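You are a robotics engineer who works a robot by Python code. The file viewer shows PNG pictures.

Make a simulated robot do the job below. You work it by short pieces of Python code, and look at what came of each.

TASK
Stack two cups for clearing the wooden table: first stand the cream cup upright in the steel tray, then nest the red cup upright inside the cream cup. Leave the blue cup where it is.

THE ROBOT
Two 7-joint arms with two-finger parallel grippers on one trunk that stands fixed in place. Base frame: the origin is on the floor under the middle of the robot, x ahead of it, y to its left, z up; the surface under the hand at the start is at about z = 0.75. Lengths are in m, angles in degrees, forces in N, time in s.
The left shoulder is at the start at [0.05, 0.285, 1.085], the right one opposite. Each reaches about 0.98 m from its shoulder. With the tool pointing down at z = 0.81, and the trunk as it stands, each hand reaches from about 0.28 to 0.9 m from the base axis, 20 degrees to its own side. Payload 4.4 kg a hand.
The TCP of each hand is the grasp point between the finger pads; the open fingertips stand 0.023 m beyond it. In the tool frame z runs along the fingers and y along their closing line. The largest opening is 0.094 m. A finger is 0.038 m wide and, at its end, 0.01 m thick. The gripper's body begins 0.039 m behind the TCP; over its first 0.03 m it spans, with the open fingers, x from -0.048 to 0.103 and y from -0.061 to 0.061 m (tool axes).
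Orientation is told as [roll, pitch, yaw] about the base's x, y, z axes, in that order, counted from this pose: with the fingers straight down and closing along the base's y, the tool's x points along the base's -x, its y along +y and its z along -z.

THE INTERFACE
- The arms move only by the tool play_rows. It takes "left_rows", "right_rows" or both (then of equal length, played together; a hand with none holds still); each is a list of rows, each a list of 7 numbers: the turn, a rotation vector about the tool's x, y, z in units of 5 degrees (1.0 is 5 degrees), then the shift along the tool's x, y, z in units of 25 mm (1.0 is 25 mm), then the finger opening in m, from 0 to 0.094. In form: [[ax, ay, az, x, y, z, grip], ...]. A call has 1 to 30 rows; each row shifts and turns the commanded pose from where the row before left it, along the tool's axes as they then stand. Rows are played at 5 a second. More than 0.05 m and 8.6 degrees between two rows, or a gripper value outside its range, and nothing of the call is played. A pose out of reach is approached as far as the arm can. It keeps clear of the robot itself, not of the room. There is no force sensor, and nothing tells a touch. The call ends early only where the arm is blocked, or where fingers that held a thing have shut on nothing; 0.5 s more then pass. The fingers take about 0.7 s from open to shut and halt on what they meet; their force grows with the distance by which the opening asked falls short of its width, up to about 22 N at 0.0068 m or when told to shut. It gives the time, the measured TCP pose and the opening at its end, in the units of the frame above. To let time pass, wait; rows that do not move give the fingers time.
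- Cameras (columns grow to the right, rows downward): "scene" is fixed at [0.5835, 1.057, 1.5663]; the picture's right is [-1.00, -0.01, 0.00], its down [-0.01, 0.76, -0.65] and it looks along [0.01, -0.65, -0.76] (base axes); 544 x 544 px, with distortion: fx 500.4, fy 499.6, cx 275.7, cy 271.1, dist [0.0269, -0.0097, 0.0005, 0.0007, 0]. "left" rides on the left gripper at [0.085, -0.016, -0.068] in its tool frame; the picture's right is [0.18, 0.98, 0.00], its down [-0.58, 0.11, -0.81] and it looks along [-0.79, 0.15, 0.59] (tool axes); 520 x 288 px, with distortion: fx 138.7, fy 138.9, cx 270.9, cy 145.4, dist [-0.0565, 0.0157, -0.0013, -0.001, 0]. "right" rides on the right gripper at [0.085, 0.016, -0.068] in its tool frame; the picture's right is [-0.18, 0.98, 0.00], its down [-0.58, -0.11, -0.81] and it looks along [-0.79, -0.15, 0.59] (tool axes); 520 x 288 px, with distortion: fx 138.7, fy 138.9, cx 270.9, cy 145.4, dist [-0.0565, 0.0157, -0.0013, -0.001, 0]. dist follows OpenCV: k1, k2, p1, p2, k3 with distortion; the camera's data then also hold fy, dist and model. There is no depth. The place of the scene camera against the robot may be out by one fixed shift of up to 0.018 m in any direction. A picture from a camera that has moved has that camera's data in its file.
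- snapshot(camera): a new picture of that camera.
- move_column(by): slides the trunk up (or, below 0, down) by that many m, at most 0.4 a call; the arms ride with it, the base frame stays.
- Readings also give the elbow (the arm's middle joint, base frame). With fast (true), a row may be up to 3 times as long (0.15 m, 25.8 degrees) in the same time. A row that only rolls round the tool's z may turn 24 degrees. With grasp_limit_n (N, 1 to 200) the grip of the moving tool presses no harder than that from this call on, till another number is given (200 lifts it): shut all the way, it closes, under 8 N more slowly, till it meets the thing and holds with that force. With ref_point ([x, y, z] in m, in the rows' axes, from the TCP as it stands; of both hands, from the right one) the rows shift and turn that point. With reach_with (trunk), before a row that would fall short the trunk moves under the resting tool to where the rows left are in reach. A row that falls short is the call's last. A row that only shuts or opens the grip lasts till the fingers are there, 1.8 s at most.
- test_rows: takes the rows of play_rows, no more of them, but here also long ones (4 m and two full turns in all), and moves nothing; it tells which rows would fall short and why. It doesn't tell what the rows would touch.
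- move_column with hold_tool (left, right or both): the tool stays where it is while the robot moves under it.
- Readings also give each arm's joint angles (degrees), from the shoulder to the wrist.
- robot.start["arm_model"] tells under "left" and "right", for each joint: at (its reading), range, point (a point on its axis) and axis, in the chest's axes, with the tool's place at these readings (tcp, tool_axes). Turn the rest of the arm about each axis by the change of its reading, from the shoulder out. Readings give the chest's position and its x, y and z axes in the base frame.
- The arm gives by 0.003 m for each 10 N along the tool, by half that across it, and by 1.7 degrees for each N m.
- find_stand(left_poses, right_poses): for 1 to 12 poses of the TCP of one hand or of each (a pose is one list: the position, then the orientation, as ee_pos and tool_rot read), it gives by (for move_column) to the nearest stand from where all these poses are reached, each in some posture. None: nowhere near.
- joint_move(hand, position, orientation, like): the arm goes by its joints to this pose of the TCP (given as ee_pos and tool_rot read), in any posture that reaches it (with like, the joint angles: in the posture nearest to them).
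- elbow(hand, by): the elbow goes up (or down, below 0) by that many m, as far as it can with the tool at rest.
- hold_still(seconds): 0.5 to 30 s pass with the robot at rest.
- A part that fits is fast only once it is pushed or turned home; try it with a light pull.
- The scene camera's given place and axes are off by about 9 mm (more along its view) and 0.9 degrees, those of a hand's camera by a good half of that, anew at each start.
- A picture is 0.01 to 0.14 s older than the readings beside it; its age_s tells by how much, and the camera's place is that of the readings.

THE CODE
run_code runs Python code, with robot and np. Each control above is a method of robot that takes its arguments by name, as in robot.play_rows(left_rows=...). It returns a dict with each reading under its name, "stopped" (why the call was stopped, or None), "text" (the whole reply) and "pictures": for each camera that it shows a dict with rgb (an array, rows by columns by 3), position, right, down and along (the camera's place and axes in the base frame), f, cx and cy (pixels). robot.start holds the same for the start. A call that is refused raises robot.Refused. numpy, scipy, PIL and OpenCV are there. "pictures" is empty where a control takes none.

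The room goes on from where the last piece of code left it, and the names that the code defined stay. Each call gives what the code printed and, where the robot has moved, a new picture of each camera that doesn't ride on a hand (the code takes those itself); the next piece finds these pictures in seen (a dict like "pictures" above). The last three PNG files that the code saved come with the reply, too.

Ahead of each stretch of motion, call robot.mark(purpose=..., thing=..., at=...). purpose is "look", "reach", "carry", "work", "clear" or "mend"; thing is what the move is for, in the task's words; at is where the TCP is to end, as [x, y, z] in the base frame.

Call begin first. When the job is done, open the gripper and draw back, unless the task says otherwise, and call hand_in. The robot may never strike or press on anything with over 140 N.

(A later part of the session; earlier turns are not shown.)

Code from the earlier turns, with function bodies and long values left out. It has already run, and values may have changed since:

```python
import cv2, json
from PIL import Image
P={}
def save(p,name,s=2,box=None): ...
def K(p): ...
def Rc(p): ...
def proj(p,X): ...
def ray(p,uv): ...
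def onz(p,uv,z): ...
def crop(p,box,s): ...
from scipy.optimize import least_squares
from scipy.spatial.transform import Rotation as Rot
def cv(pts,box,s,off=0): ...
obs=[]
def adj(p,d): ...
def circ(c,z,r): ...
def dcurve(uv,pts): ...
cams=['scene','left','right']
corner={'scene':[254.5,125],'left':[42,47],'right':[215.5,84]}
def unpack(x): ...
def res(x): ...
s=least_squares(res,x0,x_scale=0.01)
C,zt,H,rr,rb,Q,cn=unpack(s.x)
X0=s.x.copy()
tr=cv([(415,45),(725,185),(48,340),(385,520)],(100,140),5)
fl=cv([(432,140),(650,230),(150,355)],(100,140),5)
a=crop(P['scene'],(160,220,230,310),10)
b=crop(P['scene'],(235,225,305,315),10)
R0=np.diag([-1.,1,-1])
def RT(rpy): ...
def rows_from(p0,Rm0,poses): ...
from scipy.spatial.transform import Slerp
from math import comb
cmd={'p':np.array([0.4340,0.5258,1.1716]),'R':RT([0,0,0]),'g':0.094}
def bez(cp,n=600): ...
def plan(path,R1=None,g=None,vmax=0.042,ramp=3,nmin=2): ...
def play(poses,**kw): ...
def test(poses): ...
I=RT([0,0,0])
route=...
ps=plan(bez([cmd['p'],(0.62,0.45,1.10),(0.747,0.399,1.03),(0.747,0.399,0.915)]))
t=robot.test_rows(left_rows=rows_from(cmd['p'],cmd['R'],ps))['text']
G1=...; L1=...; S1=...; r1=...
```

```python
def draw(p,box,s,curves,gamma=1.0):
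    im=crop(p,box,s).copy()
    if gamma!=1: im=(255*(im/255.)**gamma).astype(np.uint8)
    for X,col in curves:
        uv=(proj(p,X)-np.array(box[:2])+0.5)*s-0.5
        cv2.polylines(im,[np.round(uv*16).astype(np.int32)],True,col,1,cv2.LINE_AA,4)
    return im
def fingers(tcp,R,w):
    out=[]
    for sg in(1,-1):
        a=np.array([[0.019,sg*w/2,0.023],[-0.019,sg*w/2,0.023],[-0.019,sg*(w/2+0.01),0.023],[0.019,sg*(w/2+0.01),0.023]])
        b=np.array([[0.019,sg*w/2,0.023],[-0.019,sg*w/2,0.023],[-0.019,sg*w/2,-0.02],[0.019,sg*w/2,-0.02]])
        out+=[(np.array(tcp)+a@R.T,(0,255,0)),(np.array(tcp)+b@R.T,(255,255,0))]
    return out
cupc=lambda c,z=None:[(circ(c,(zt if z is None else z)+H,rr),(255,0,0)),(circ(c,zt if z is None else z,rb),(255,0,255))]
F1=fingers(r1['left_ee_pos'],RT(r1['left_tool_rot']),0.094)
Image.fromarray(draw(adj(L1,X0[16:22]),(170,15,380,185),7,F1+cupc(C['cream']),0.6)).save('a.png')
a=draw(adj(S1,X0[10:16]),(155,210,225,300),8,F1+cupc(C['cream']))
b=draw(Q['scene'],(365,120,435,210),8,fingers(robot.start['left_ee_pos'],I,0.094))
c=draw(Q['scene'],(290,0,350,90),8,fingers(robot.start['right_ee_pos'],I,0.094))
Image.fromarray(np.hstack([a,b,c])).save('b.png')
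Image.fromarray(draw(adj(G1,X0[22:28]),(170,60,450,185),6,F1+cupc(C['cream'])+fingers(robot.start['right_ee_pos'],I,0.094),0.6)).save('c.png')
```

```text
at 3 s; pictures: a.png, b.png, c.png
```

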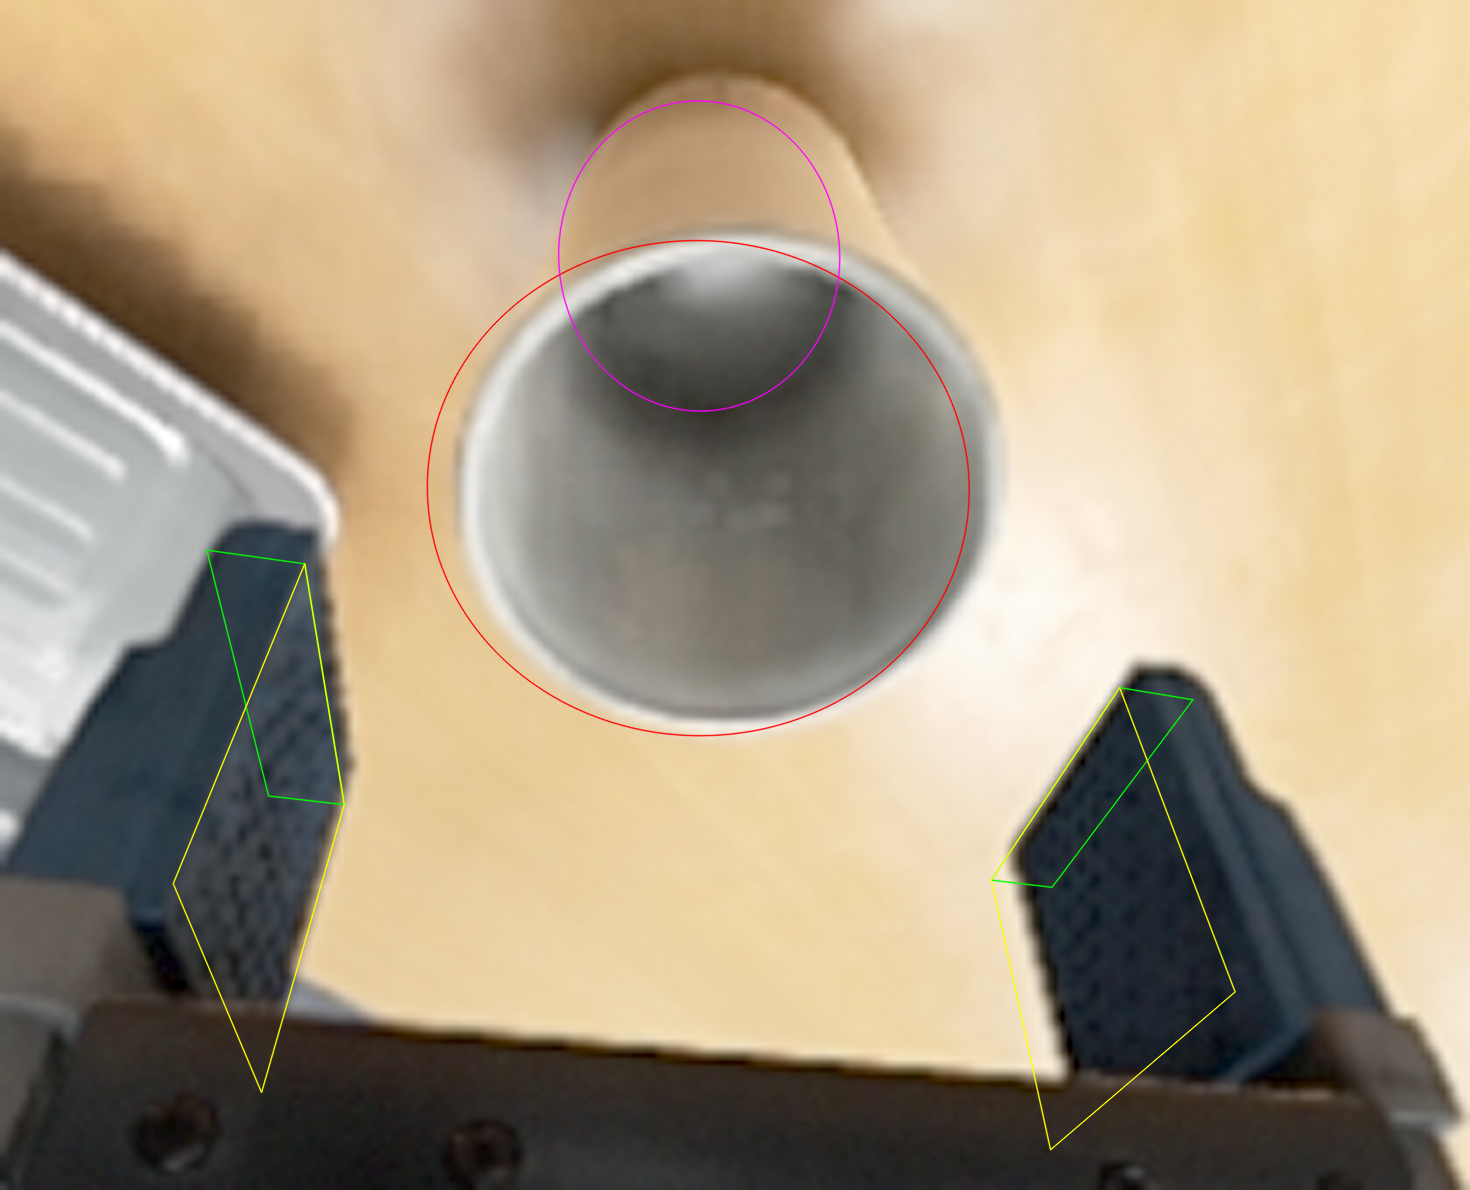

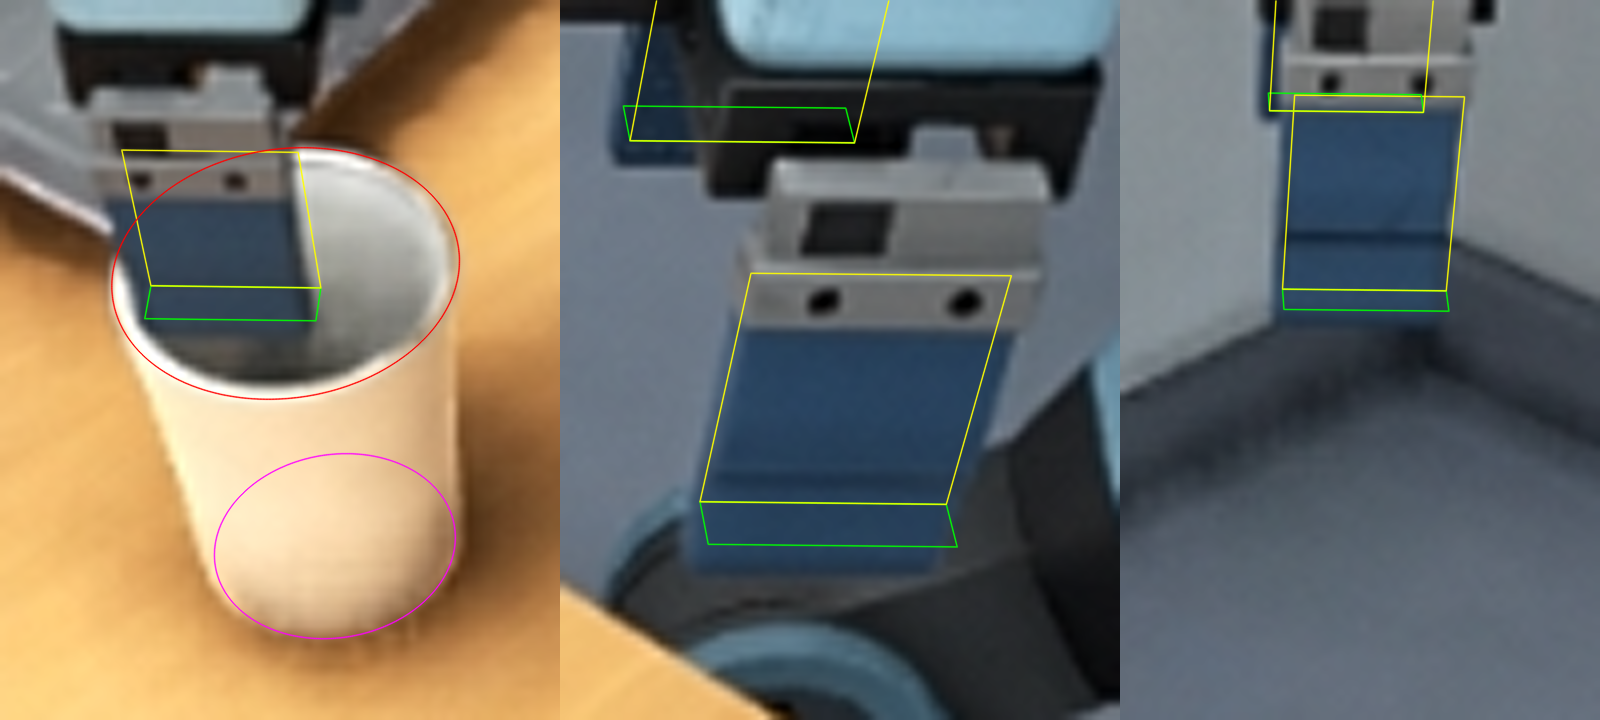

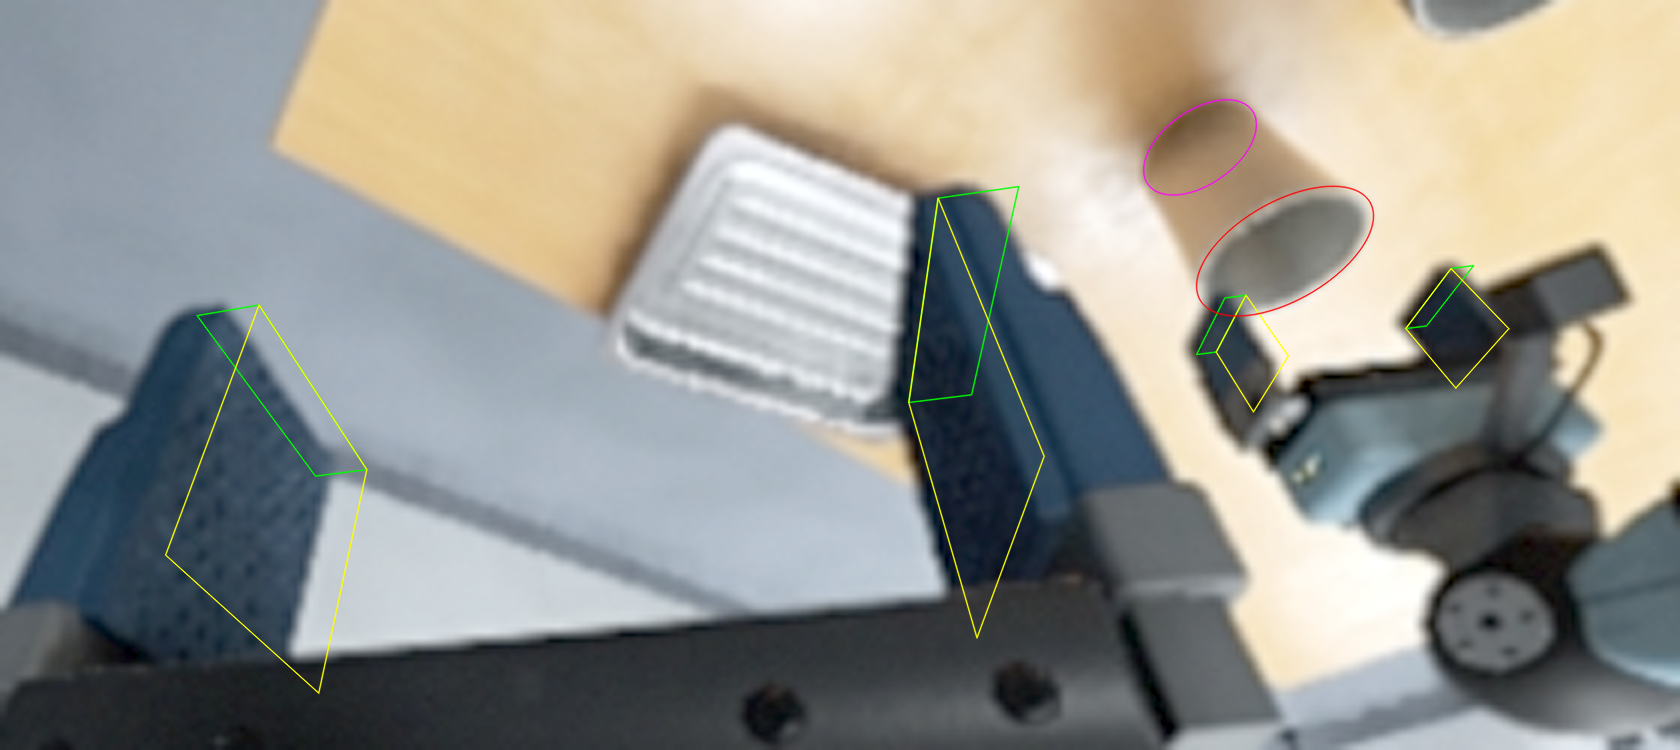

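```python
PICS={'scene':(P['scene'],0),'left':(P['left'],1),'right':(P['right'],2),'L1':(L1,1)}
obs2=list(obs)
obs2.append(('L1','cream','rim',cv([(460,480),(735,230),(1003,478),(735,731),(555,290),(925,298),(905,668),(540,655)],(170,15),7)))
obs2.append(('L1','cream','base',cv([(720,72),(630,105),(820,112)],(170,15),7)))
def tp(tcp,R,a): return np.array(tcp)+R@np.array(a)
l0=robot.start['left_ee_pos'];Rl0=RT(robot.start['left_tool_rot']);g0=robot.start['right_ee_pos'];l1=r1['left_ee_pos'];Rl1=RT(r1['left_tool_rot'])
pts=[]
for a,uv in [((.019,-.047,.023),(320,528)),((-.019,-.047,.023),(353,772)),((.019,.047,.023),(1135,662)),((-.019,.047,.023),(1010,853))]: pts.append(('L1',tp(l1,Rl1,a),cv([uv],(170,15),7)[0],0.8))
for a,uv in [((.019,-.047,.023),(225,305)),((-.019,-.047,.023),(336,465)),((.019,.047,.023),(914,192)),((-.019,.047,.023),(888,395))]: pts.append(('right',tp(g0,I,a),cv([uv],(170,60),6)[0],0.9))
for a,uv in [((-.019,.057,.023),(137,336)),((.019,.057,.023),(310,338))]: pts.append(('scene',tp(l1,Rl1,a),cv([uv],(155,210),8)[0],0.7))
for a,uv in [((-.019,.057,.023),(690,573)),((.019,.057,.023),(937,575)),((-.019,-.047,.023),(615,164))]: pts.append(('scene',tp(l0,Rl0,a),cv([uv],(365,120),8,560)[0],0.9))
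for a,uv in [((-.019,.057,.023),(1276,324)),((.019,.057,.023),(1441,326))]: pts.append(('scene',tp(g0,I,a),cv([uv],(290,0),8,1120)[0],0.7))
def res2(x):
    C,zt,H,rr,rb,_,cn=unpack(x); r=[]
    Q={k:adj(p,x[10+6*i:16+6*i]) for k,(p,i) in PICS.items()}
    for cam,cup,kind,pp in obs2:
        X=circ(C[cup],zt+H,rr) if kind=='rim' else circ(C[cup],zt,rb)
        r+=list(dcurve(proj(Q[cam],X),pp)/(0.4 if kind=='rim' else 0.7))
    for c in cams: r+=list((proj(Q[c],[cn[0],cn[1],zt])[0]-corner[c])/0.7)
    for c,X,uv,sg in pts: r+=list((proj(Q[c],X)[0]-uv)/sg)
    r+=list(x[10:13]/0.012)+list(x[13:16]/np.radians(0.6))
    for o in(16,22): r+=list(x[o:o+3]/0.003)+list(x[o+3:o+6]/np.radians(0.35))
    r.append((zt-0.75)/0.01)
    return np.array(r)
s=least_squares(res2,X0,x_scale=0.01);print(s.x, s.cost,len(s.fun)); print(np.sqrt(np.diag(np.linalg.inv(s.jac.T@s.jac)))); print(s.fun.round(1))
X1=s.x.copy();C,zt,H,rr,rb,Q,cn=unpack(X1)
Image.fromarray(draw(adj(L1,X1[16:22]),(170,15,380,185),7,F1+cupc(C['cream']),0.8)).save('a.png')
```

```text
[ 0.7453  0.4015  0.5977  0.4315  0.5632  0.8269  0.7526  0.1005  0.041   0.0331 -0.0035 -0.0037 -0.0075  0.0161  0.0072 -0.0032  0.0032 -0.0026
  0.0039  0.0097 -0.0004  0.0064  0.0007  0.0027  0.0009  0.0069 -0.0041  0.0073  0.644  -0.141 ] 51.74896358754338 144
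[0.0005 0.0004 0.0005 0.0006 0.0009 0.0011 0.0016 0.0014 0.0001 0.0005 0.0022 0.0015 0.002  0.002  0.0021 0.0021 0.0005 0.0004 0.0005 0.0018 0.0016
 0.002  0.0007 0.0006 0.0007 0.0022 0.0025 0.0022 0.0017 0.0024]
[ 0.3  2.1  0.6  0.5  1.4  1.1 -1.1  1.1 -0.6 -0.3  1.   0.5 -0.4  0.3  1.2  0.   1.1 -0.7  1.2  0.4  0.   1.   0.4  0.8  0.5  0.1 -0.9  1.6  0.2
 -0.3  0.6  1.9 -0.4  0.1 -0.6  0.3  1.3  0.8  0.7 -0.1  0.2  1.5  0.  -0.7 -0.8 -0.5 -1.4  1.1  1.8  0.1  0.1 -1.  -0.9  1.2  1.2  0.4  0.4  1.
 -1.2 -0.3 -1.3 -0.3 -0.6 -0.9 -0.2 -1.1 -1.4 -0.2 -0.2 -0.7  0.1 -0.1 -0.3 -0.1 -1.1 -0.2  0.3  0.4 -1.  -1.6 -0.8  0.1 -0.4 -0.5 -0.7 -2.2  1.8
  1.4  1.4  0.6 -0.6 -0.1  0.6  0.3 -0.3  1.5  0.2  1.3  0.8 -0.9 -0.8 -1.8  0.2  0.1 -0.8  0.8  0.5 -0.4 -0.2 -0.2  0.7  0.5 -0.8  0.1 -0.8  0.4
 -0.   0.6  0.   0.2  0.1  0.3 -0.7  0.3 -0.8 -0.3 -0.3 -0.6  1.5  0.7 -0.3  1.1 -0.9  1.3  1.6 -0.1  1.1  0.2  0.9  0.3  1.1 -0.7  1.2  0.3]
at 3 s; pictures: a.png
```

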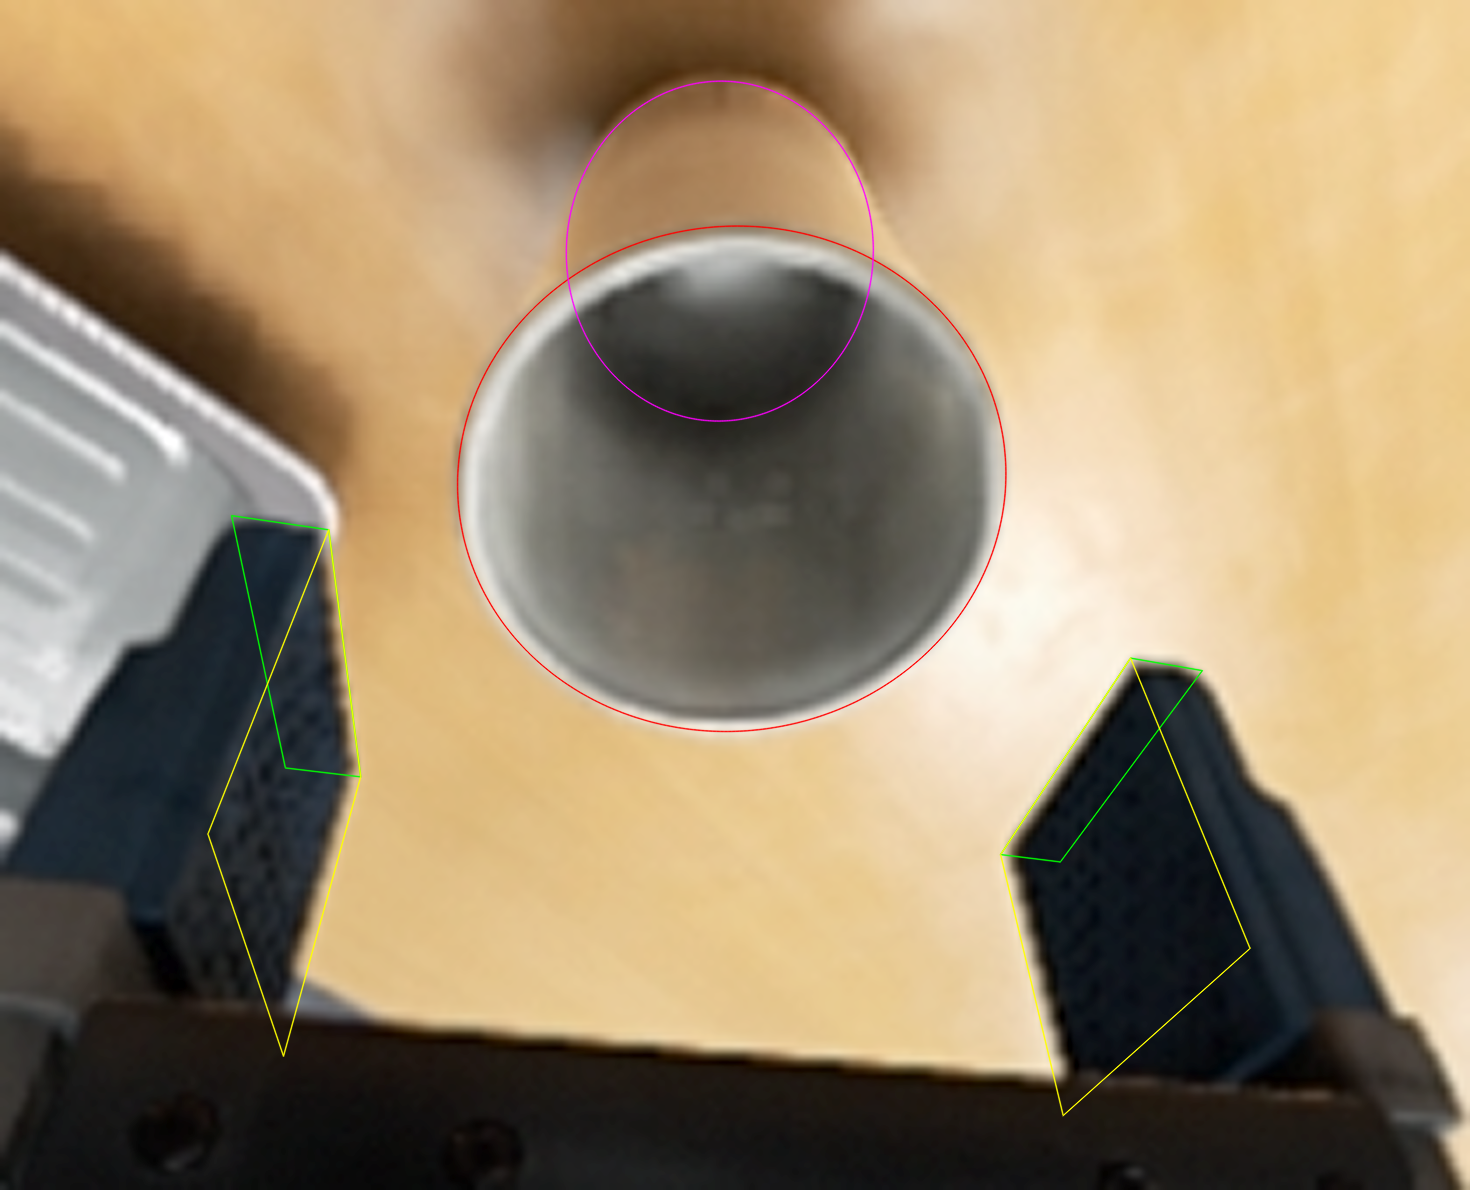

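```python
cmd['p']=cmd['p']+np.array([0.0002,0.0006,0.0005])
robot.mark(purpose='reach',thing='cream cup',at=[0.7453,0.4015,0.850])
ps=plan(bez([cmd['p'],(0.7453,0.4015,0.90),(0.7453,0.4015,0.88),(0.7453,0.4015,0.850)]),vmax=0.022,ramp=2)
r=play(ps)
if r['stopped'] is None:
    r2=play([(cmd['p'],I,0.0)],grasp_limit_n=15)
def snaps():
    return [robot.snapshot(camera=c)['pictures'][c] for c in('left','scene','right')]
L2,S2,G2=snaps()
F=fingers(r2['left_ee_pos'],RT(r2['left_tool_rot']),r2['left_width'])
Image.fromarray(draw(adj(L2,X1[16:22]),(170,15,380,185),6,F+cupc(C['cream']),0.8)).save('a.png')
save(S2,'b.png',4,(80,100,320,340));save(G2,'c.png',5,(250,10,470,170))
```

```text
5 rows; cmd [0.7453 0.4015 0.85  ] 
 clock: 4.7
left_ee_pos: [0.7446, 0.4, 0.8497]
left_tool_rot: [0.0, -0.1, 0.1]
left_width: 0.0941
left_joint angles: [98.4, 38.9, -117.6, 66.3, 105.6, -72.6, 23.4]
left_elbow: [0.3855, 0.5348, 1.1271]
right_ee_pos: [0.5055, 0.0742, 1.1416]
right_tool_rot: [0.0, 0.0, 0.0]
right_width: 0.094
right_joint angles: [99.5, 4.2, -70.3, 87.4, -80.9, 110.5, -93.4]
right_elbow: [0.4641, -0.2989, 1.1628]
left joints allow a turn about the tool's z of: [190.0, -150.0]
trunk travel left (down, up): [-0.165, 0.399]
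chest position: [0.0013, 0.0001, 1.0839]
chest axes: [[1.0, 0.0, 0.0], [0.0, 1.0, 0.0], [0.0, 0.0, 1.0]]
1 rows; cmd [0.7453 0.4015 0.85  ] 
 clock: 6.0
left_ee_pos: [0.7441, 0.4012, 0.8488]
left_tool_rot: [0.0, -0.1, 0.1]
left_width: 0.0808
left_joint angles: [98.5, 39.0, -117.6, 66.3, 105.6, -72.7, 23.3]
left_elbow: [0.3865, 0.5327, 1.1246]
right_ee_pos: [0.5055, 0.0742, 1.1416]
right_tool_rot: [0.0, 0.0, 0.0]
right_width: 0.094
right_joint angles: [99.5, 4.2, -70.3, 87.4, -80.9, 110.6, -93.4]
right_elbow: [0.4641, -0.2989, 1.1628]
left joints allow a turn about the tool's z of: [190.0, -150.0]
trunk travel left (down, up): [-0.165, 0.399]
chest position: [0.0013, 0.0001, 1.0839]
chest axes: [[1.0, 0.0, 0.0], [0.0, 1.0, 0.0], [0.0, 0.0, 1.0]]
at 6 s; pictures: scene, a.png, b.png, c.png
```

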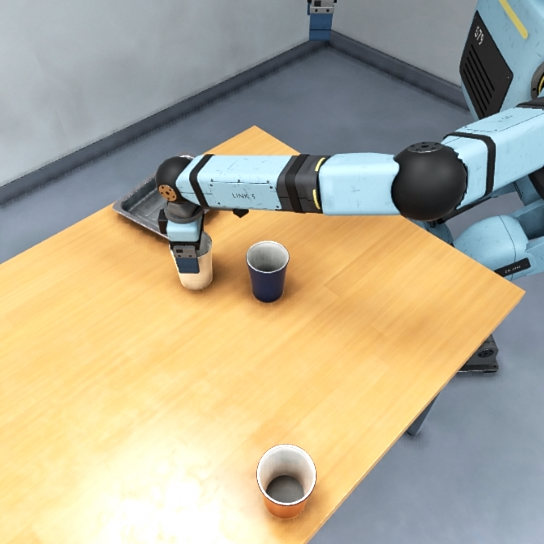

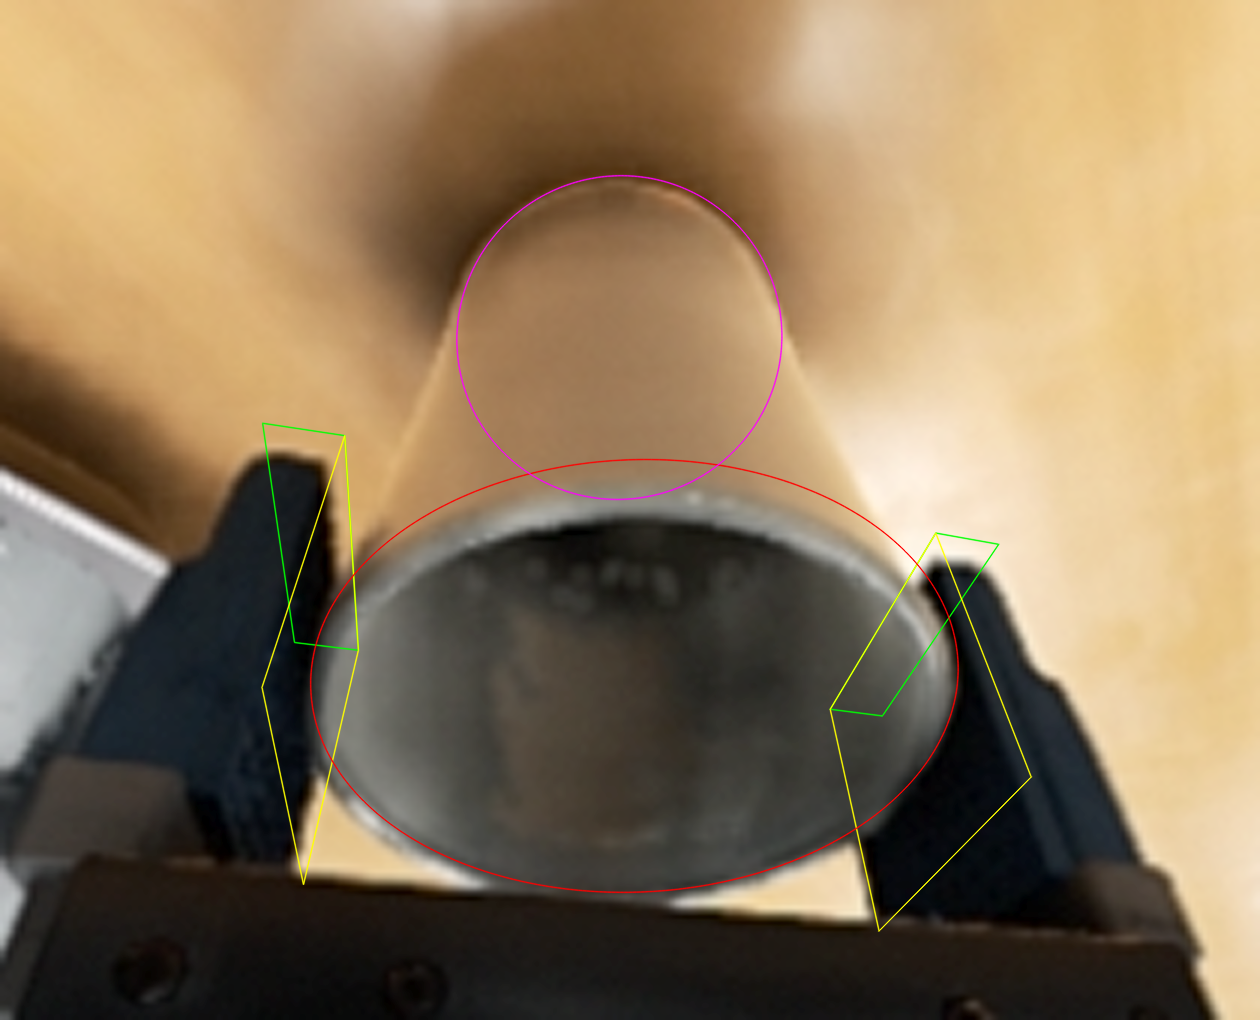

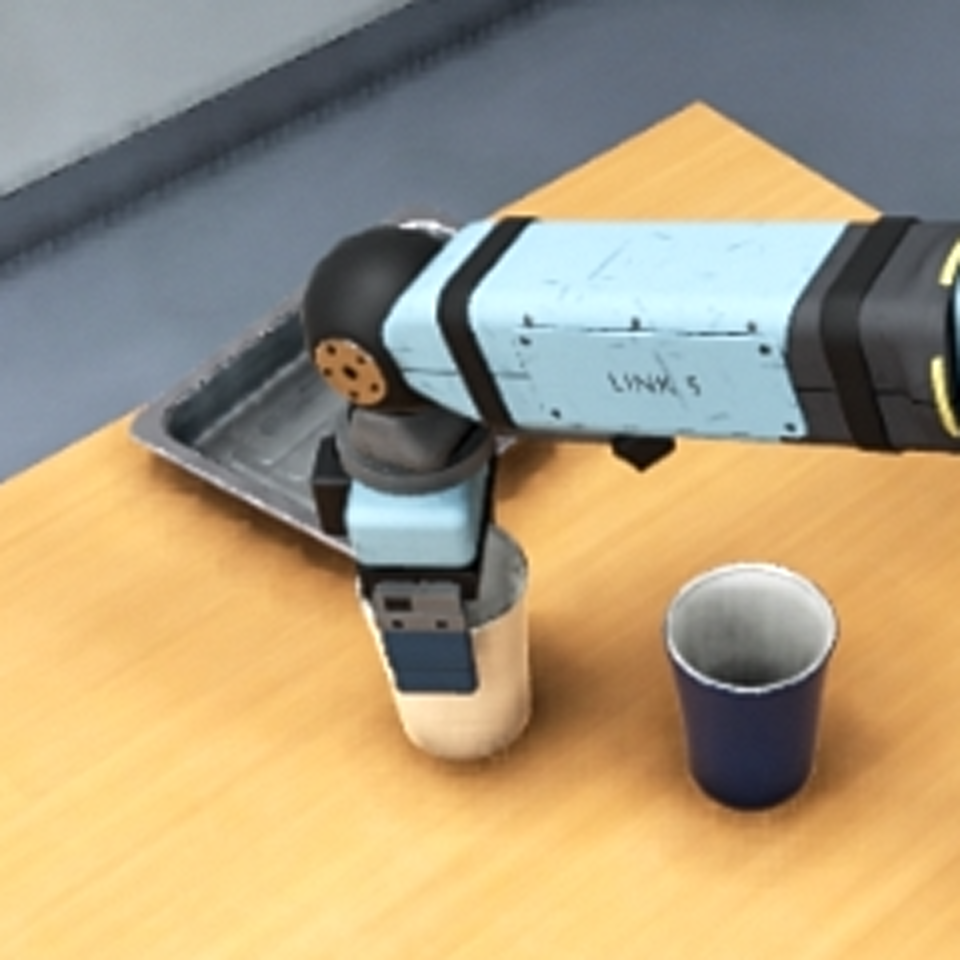

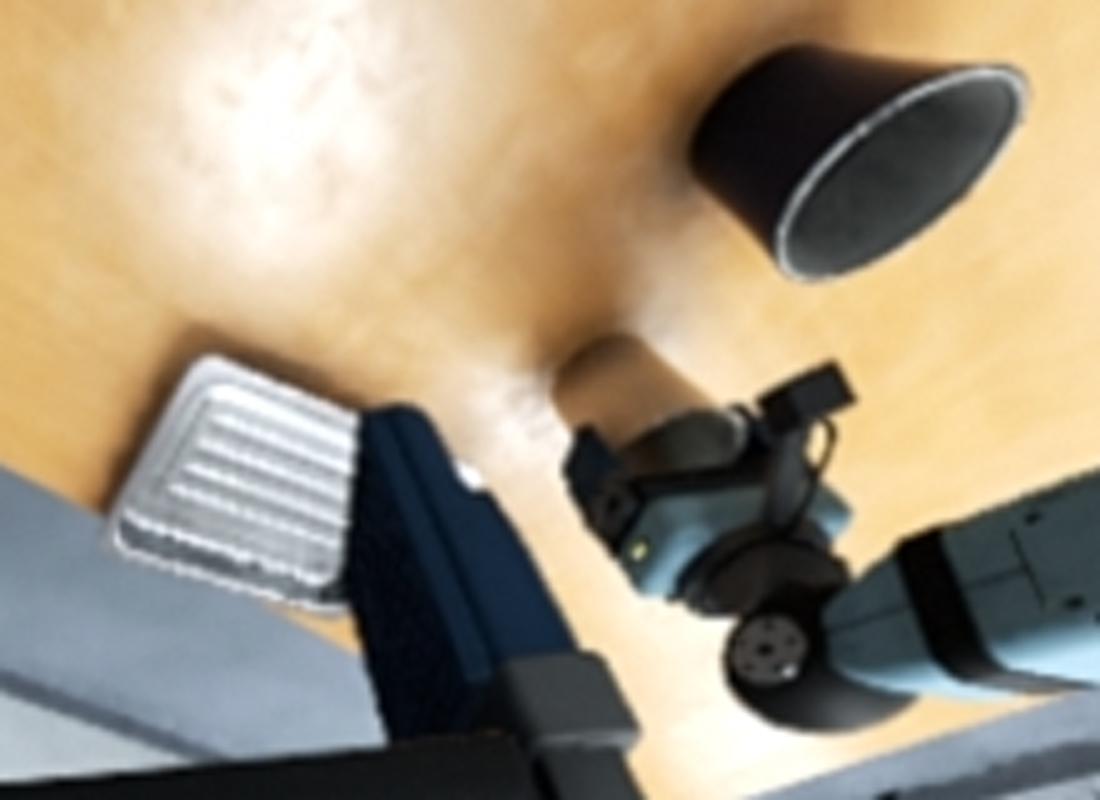

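```python
for p,t in[(P['left'],l0),(L1,l1),(L2,r2['left_ee_pos'])]: print(p['position']-np.array(t),p['along'],p['right'])
print(G1['position'],G2['position'],P['right']['position'])
# tray: rounded rectangle fitted to the outer edge
tobs=[('scene',cv([(200,427),(320,487),(560,345),(650,262),(600,127),(520,88),(250,170),(150,252)],(100,140),5)),
('left',cv([(300,232),(500,345),(118,270),(105,370),(250,525),(400,600)],(125,60),9)),
('right',cv([(1080,183),(1200,232),(880,240),(820,350),(900,535),(1100,597)],(265,65),9,720)),
('L1',cv([(300,3),(450,111),(600,215),(100,250),(300,328),(480,402)],(0,0),3))]
def rrect(cx,cy,a,l,w,z):
    t=np.linspace(-1,1,100)[:-1];o=np.ones(99)
    q=np.r_[np.c_[t*l/2,-o*w/2],np.c_[o*l/2,t*w/2],np.c_[-t*l/2,o*w/2],np.c_[-o*l/2,-t*w/2]]
    R=np.array([[np.cos(a),-np.sin(a)],[np.sin(a),np.cos(a)]]);q=q@R.T+[cx,cy]
    return np.c_[q,np.full(len(q),z)]
QQ={k:adj(p,X1[10+6*i:16+6*i]) for k,(p,i) in PICS.items()}
st=least_squares(lambda x:np.concatenate([dcurve(proj(QQ[c],rrect(*x)),pp) for c,pp in tobs]),[0.81,0.16,1.02,0.26,0.195,0.775],x_scale=0.01)
print(st.x,st.fun.round(1));T=st.x
Image.fromarray(draw(QQ['scene'],(100,140,260,260),7,[(rrect(*T),(0,255,0)),(circ(T[:2],0.754,0.033),(255,0,0))])).save('a.png')
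Image.fromarray(draw(QQ['L1'],(0,0,260,160),5,[(rrect(*T)[20:280],(0,255,0)),(circ(T[:2],0.754,0.033),(255,0,0))])).save('b.png')
def tri(ol):
    A=np.zeros((3,3));b=np.zeros(3)
    for p,uv in ol:
        d=ray(p,uv)[0];M=np.eye(3)-np.outer(d,d);A+=M;b+=M@p['position']
    X=np.linalg.solve(A,b);return X,[np.linalg.norm(proj(p,X)[0]-np.ravel(uv)).round(1) for p,uv in ol]
for a,b in [((351,441),(562,247)),((311,419),(548,276)),((270,399),(535,302))]:
    print(tri([(QQ['scene'],cv([a],(100,140),5)),(QQ['L1'],cv([b],(0,0),3))]))
```

```text
[-0.0847 -0.0164  0.0683] [ 0.7928  0.1484 -0.5912] [-0.1847  0.9828 -0.0012]
[-0.0868 -0.0165  0.0672] [ 0.7919  0.1493 -0.592 ] [-0.1845  0.9828  0.0011]
[-0.0845 -0.0171  0.0698] [ 0.7919  0.1478 -0.5924] [-0.1831  0.9831  0.0005]
[0.4202 0.0908 1.2112] [0.4203 0.0907 1.2111] [0.4203 0.0907 1.2111]
[0.8092 0.1729 0.9895 0.2599 0.1949 0.7837] [ 0.5 -0.4  1.1  0.9 -0.2  0.3 -0.  -0.9  0.1 -0.1 -0.5 -1.1  0.6  1.4 -0.3  0.1  1.   0.9 -1.  -1.  -0.3 -0.4 -0.2 -0.2  0.6  1.2]
(array([0.8212, 0.2579, 0.7479]), [np.float64(0.5), np.float64(0.6)])
(array([0.8415, 0.245 , 0.7495]), [np.float64(0.1), np.float64(0.1)])
(array([0.8629, 0.2312, 0.7495]), [np.float64(0.3), np.float64(0.4)])
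at 6 s; pictures: a.png, b.png
```

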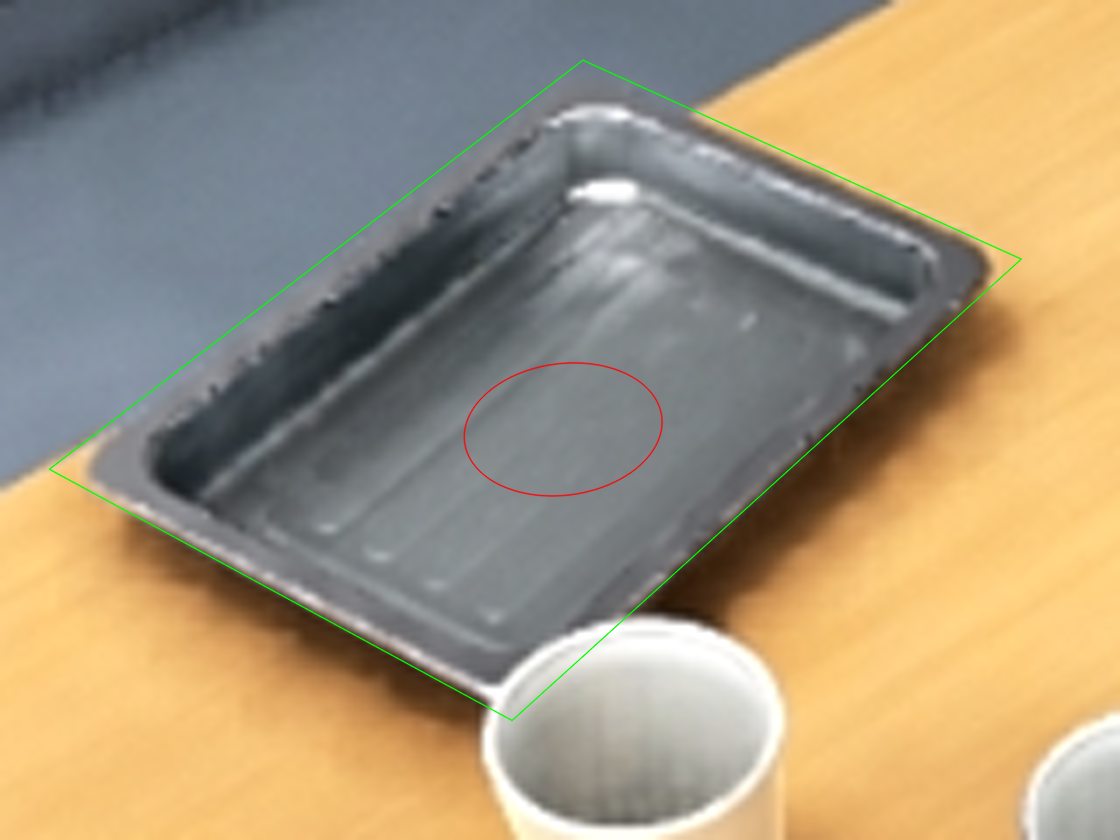

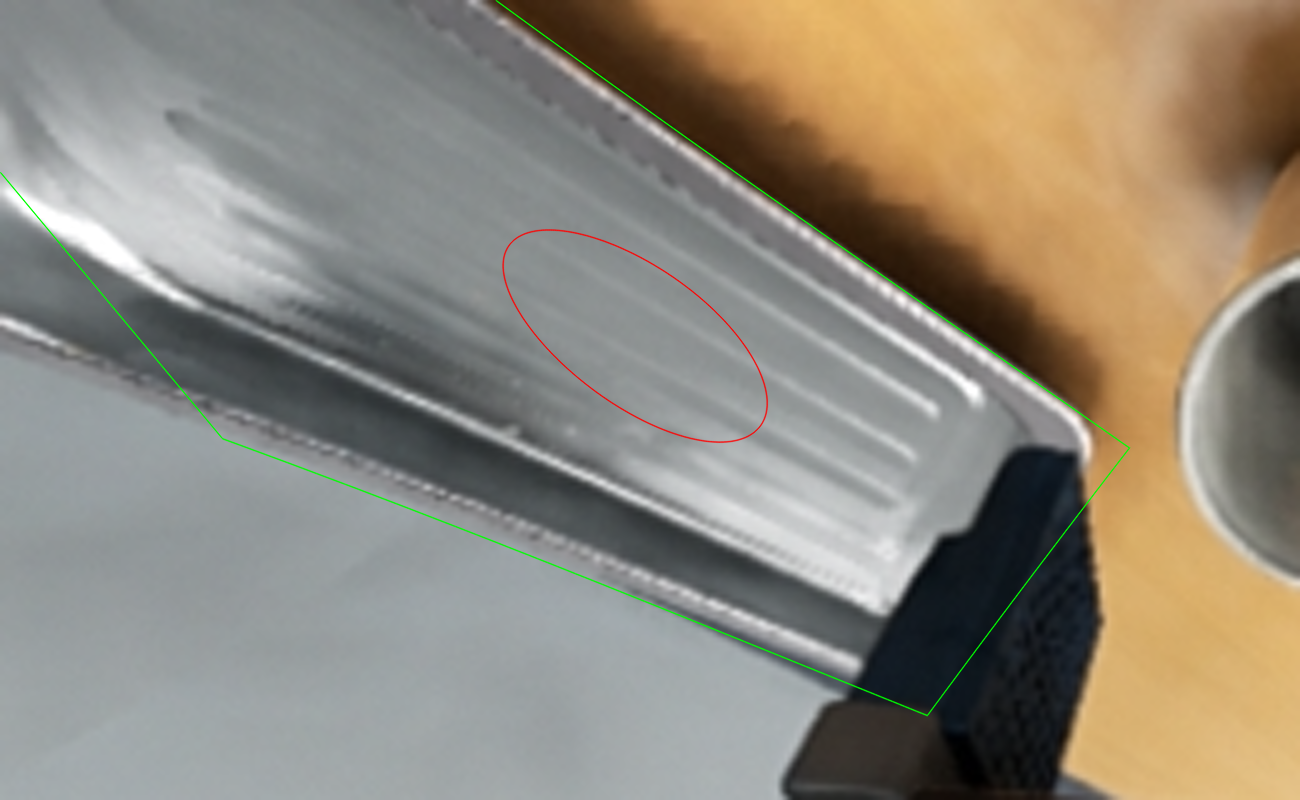

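```python
cmd['p']=cmd['p']+np.array([-0.0006,-0.0005,-0.0004]); zg=cmd['p'][2]; pg=cmd['p'].copy()
tx,ty=0.809,0.175
path=bez([cmd['p'],(0.745,0.401,0.93),(0.745,0.40,0.95),(tx,ty,0.95),(tx,ty,0.93),(tx,ty,zg+0.009)])
ps=plan(path,vmax=0.035,ramp=3)+[(np.array([tx,ty,zg+0.005]),I,0.0),(np.array([tx,ty,zg+0.0015]),I,0.0)]
print(np.array([p[0] for p in ps]))
t=robot.test_rows(left_rows=rows_from(cmd['p'],cmd['R'],ps))['text'];print(t)
if 'every row' in t:
    robot.mark(purpose='carry',thing='cream cup',at=[tx,ty,float(zg+0.0015)])
    r3=play(ps)
    L3,S3,G3=snaps()
    Image.fromarray(np.hstack([crop(L2,(190,15,360,185),5),crop(L3,(190,15,360,185),5)])).save('a.png')
    save(S3,'b.png',4,(80,60,320,300));save(G3,'c.png',5,(250,40,470,200))
```

```text
[[0.7447 0.401  0.8552]
 [0.7449 0.4005 0.8721]
 [0.7468 0.394  0.8993]
 [0.7535 0.3705 0.922 ]
 [0.7622 0.3397 0.9325]
 [0.7714 0.3075 0.937 ]
 [0.7806 0.2749 0.9376]
 [0.7898 0.2425 0.9345]
 [0.7988 0.211  0.9263]
 [0.8063 0.1845 0.9074]
 [0.8088 0.1757 0.8811]
 [0.809  0.175  0.8642]
 [0.809  0.175  0.8586]
 [0.809  0.175  0.8546]
 [0.809  0.175  0.8511]]
every row is in reach
15 rows; cmd [0.809  0.175  0.8511] 
 clock: 9.3
left_ee_pos: [0.8097, 0.174, 0.853]
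left_tool_rot: [0.0, -0.1, 0.1]
left_width: 0.0808
left_joint angles: [93.6, 12.3, -113.8, 45.9, 109.0, -76.2, 30.4]
left_elbow: [0.4652, 0.3575, 1.103]
right_ee_pos: [0.5051, 0.0742, 1.1418]
right_tool_rot: [0.0, 0.0, 0.0]
right_width: 0.094
right_joint angles: [99.4, 4.2, -70.3, 87.5, -81.0, 110.5, -93.4]
right_elbow: [0.4613, -0.297, 1.1621]
left joints allow a turn about the tool's z of: [200.0, -150.0]
trunk travel left (down, up): [-0.165, 0.399]
chest position: [0.0002, 0.0002, 1.0865]
chest axes: [[1.0, 0.0, 0.0005], [0.0, 1.0, 0.0], [-0.0005, 0.0, 1.0]]
at 9 s; pictures: scene, a.png, b.png, c.png
```

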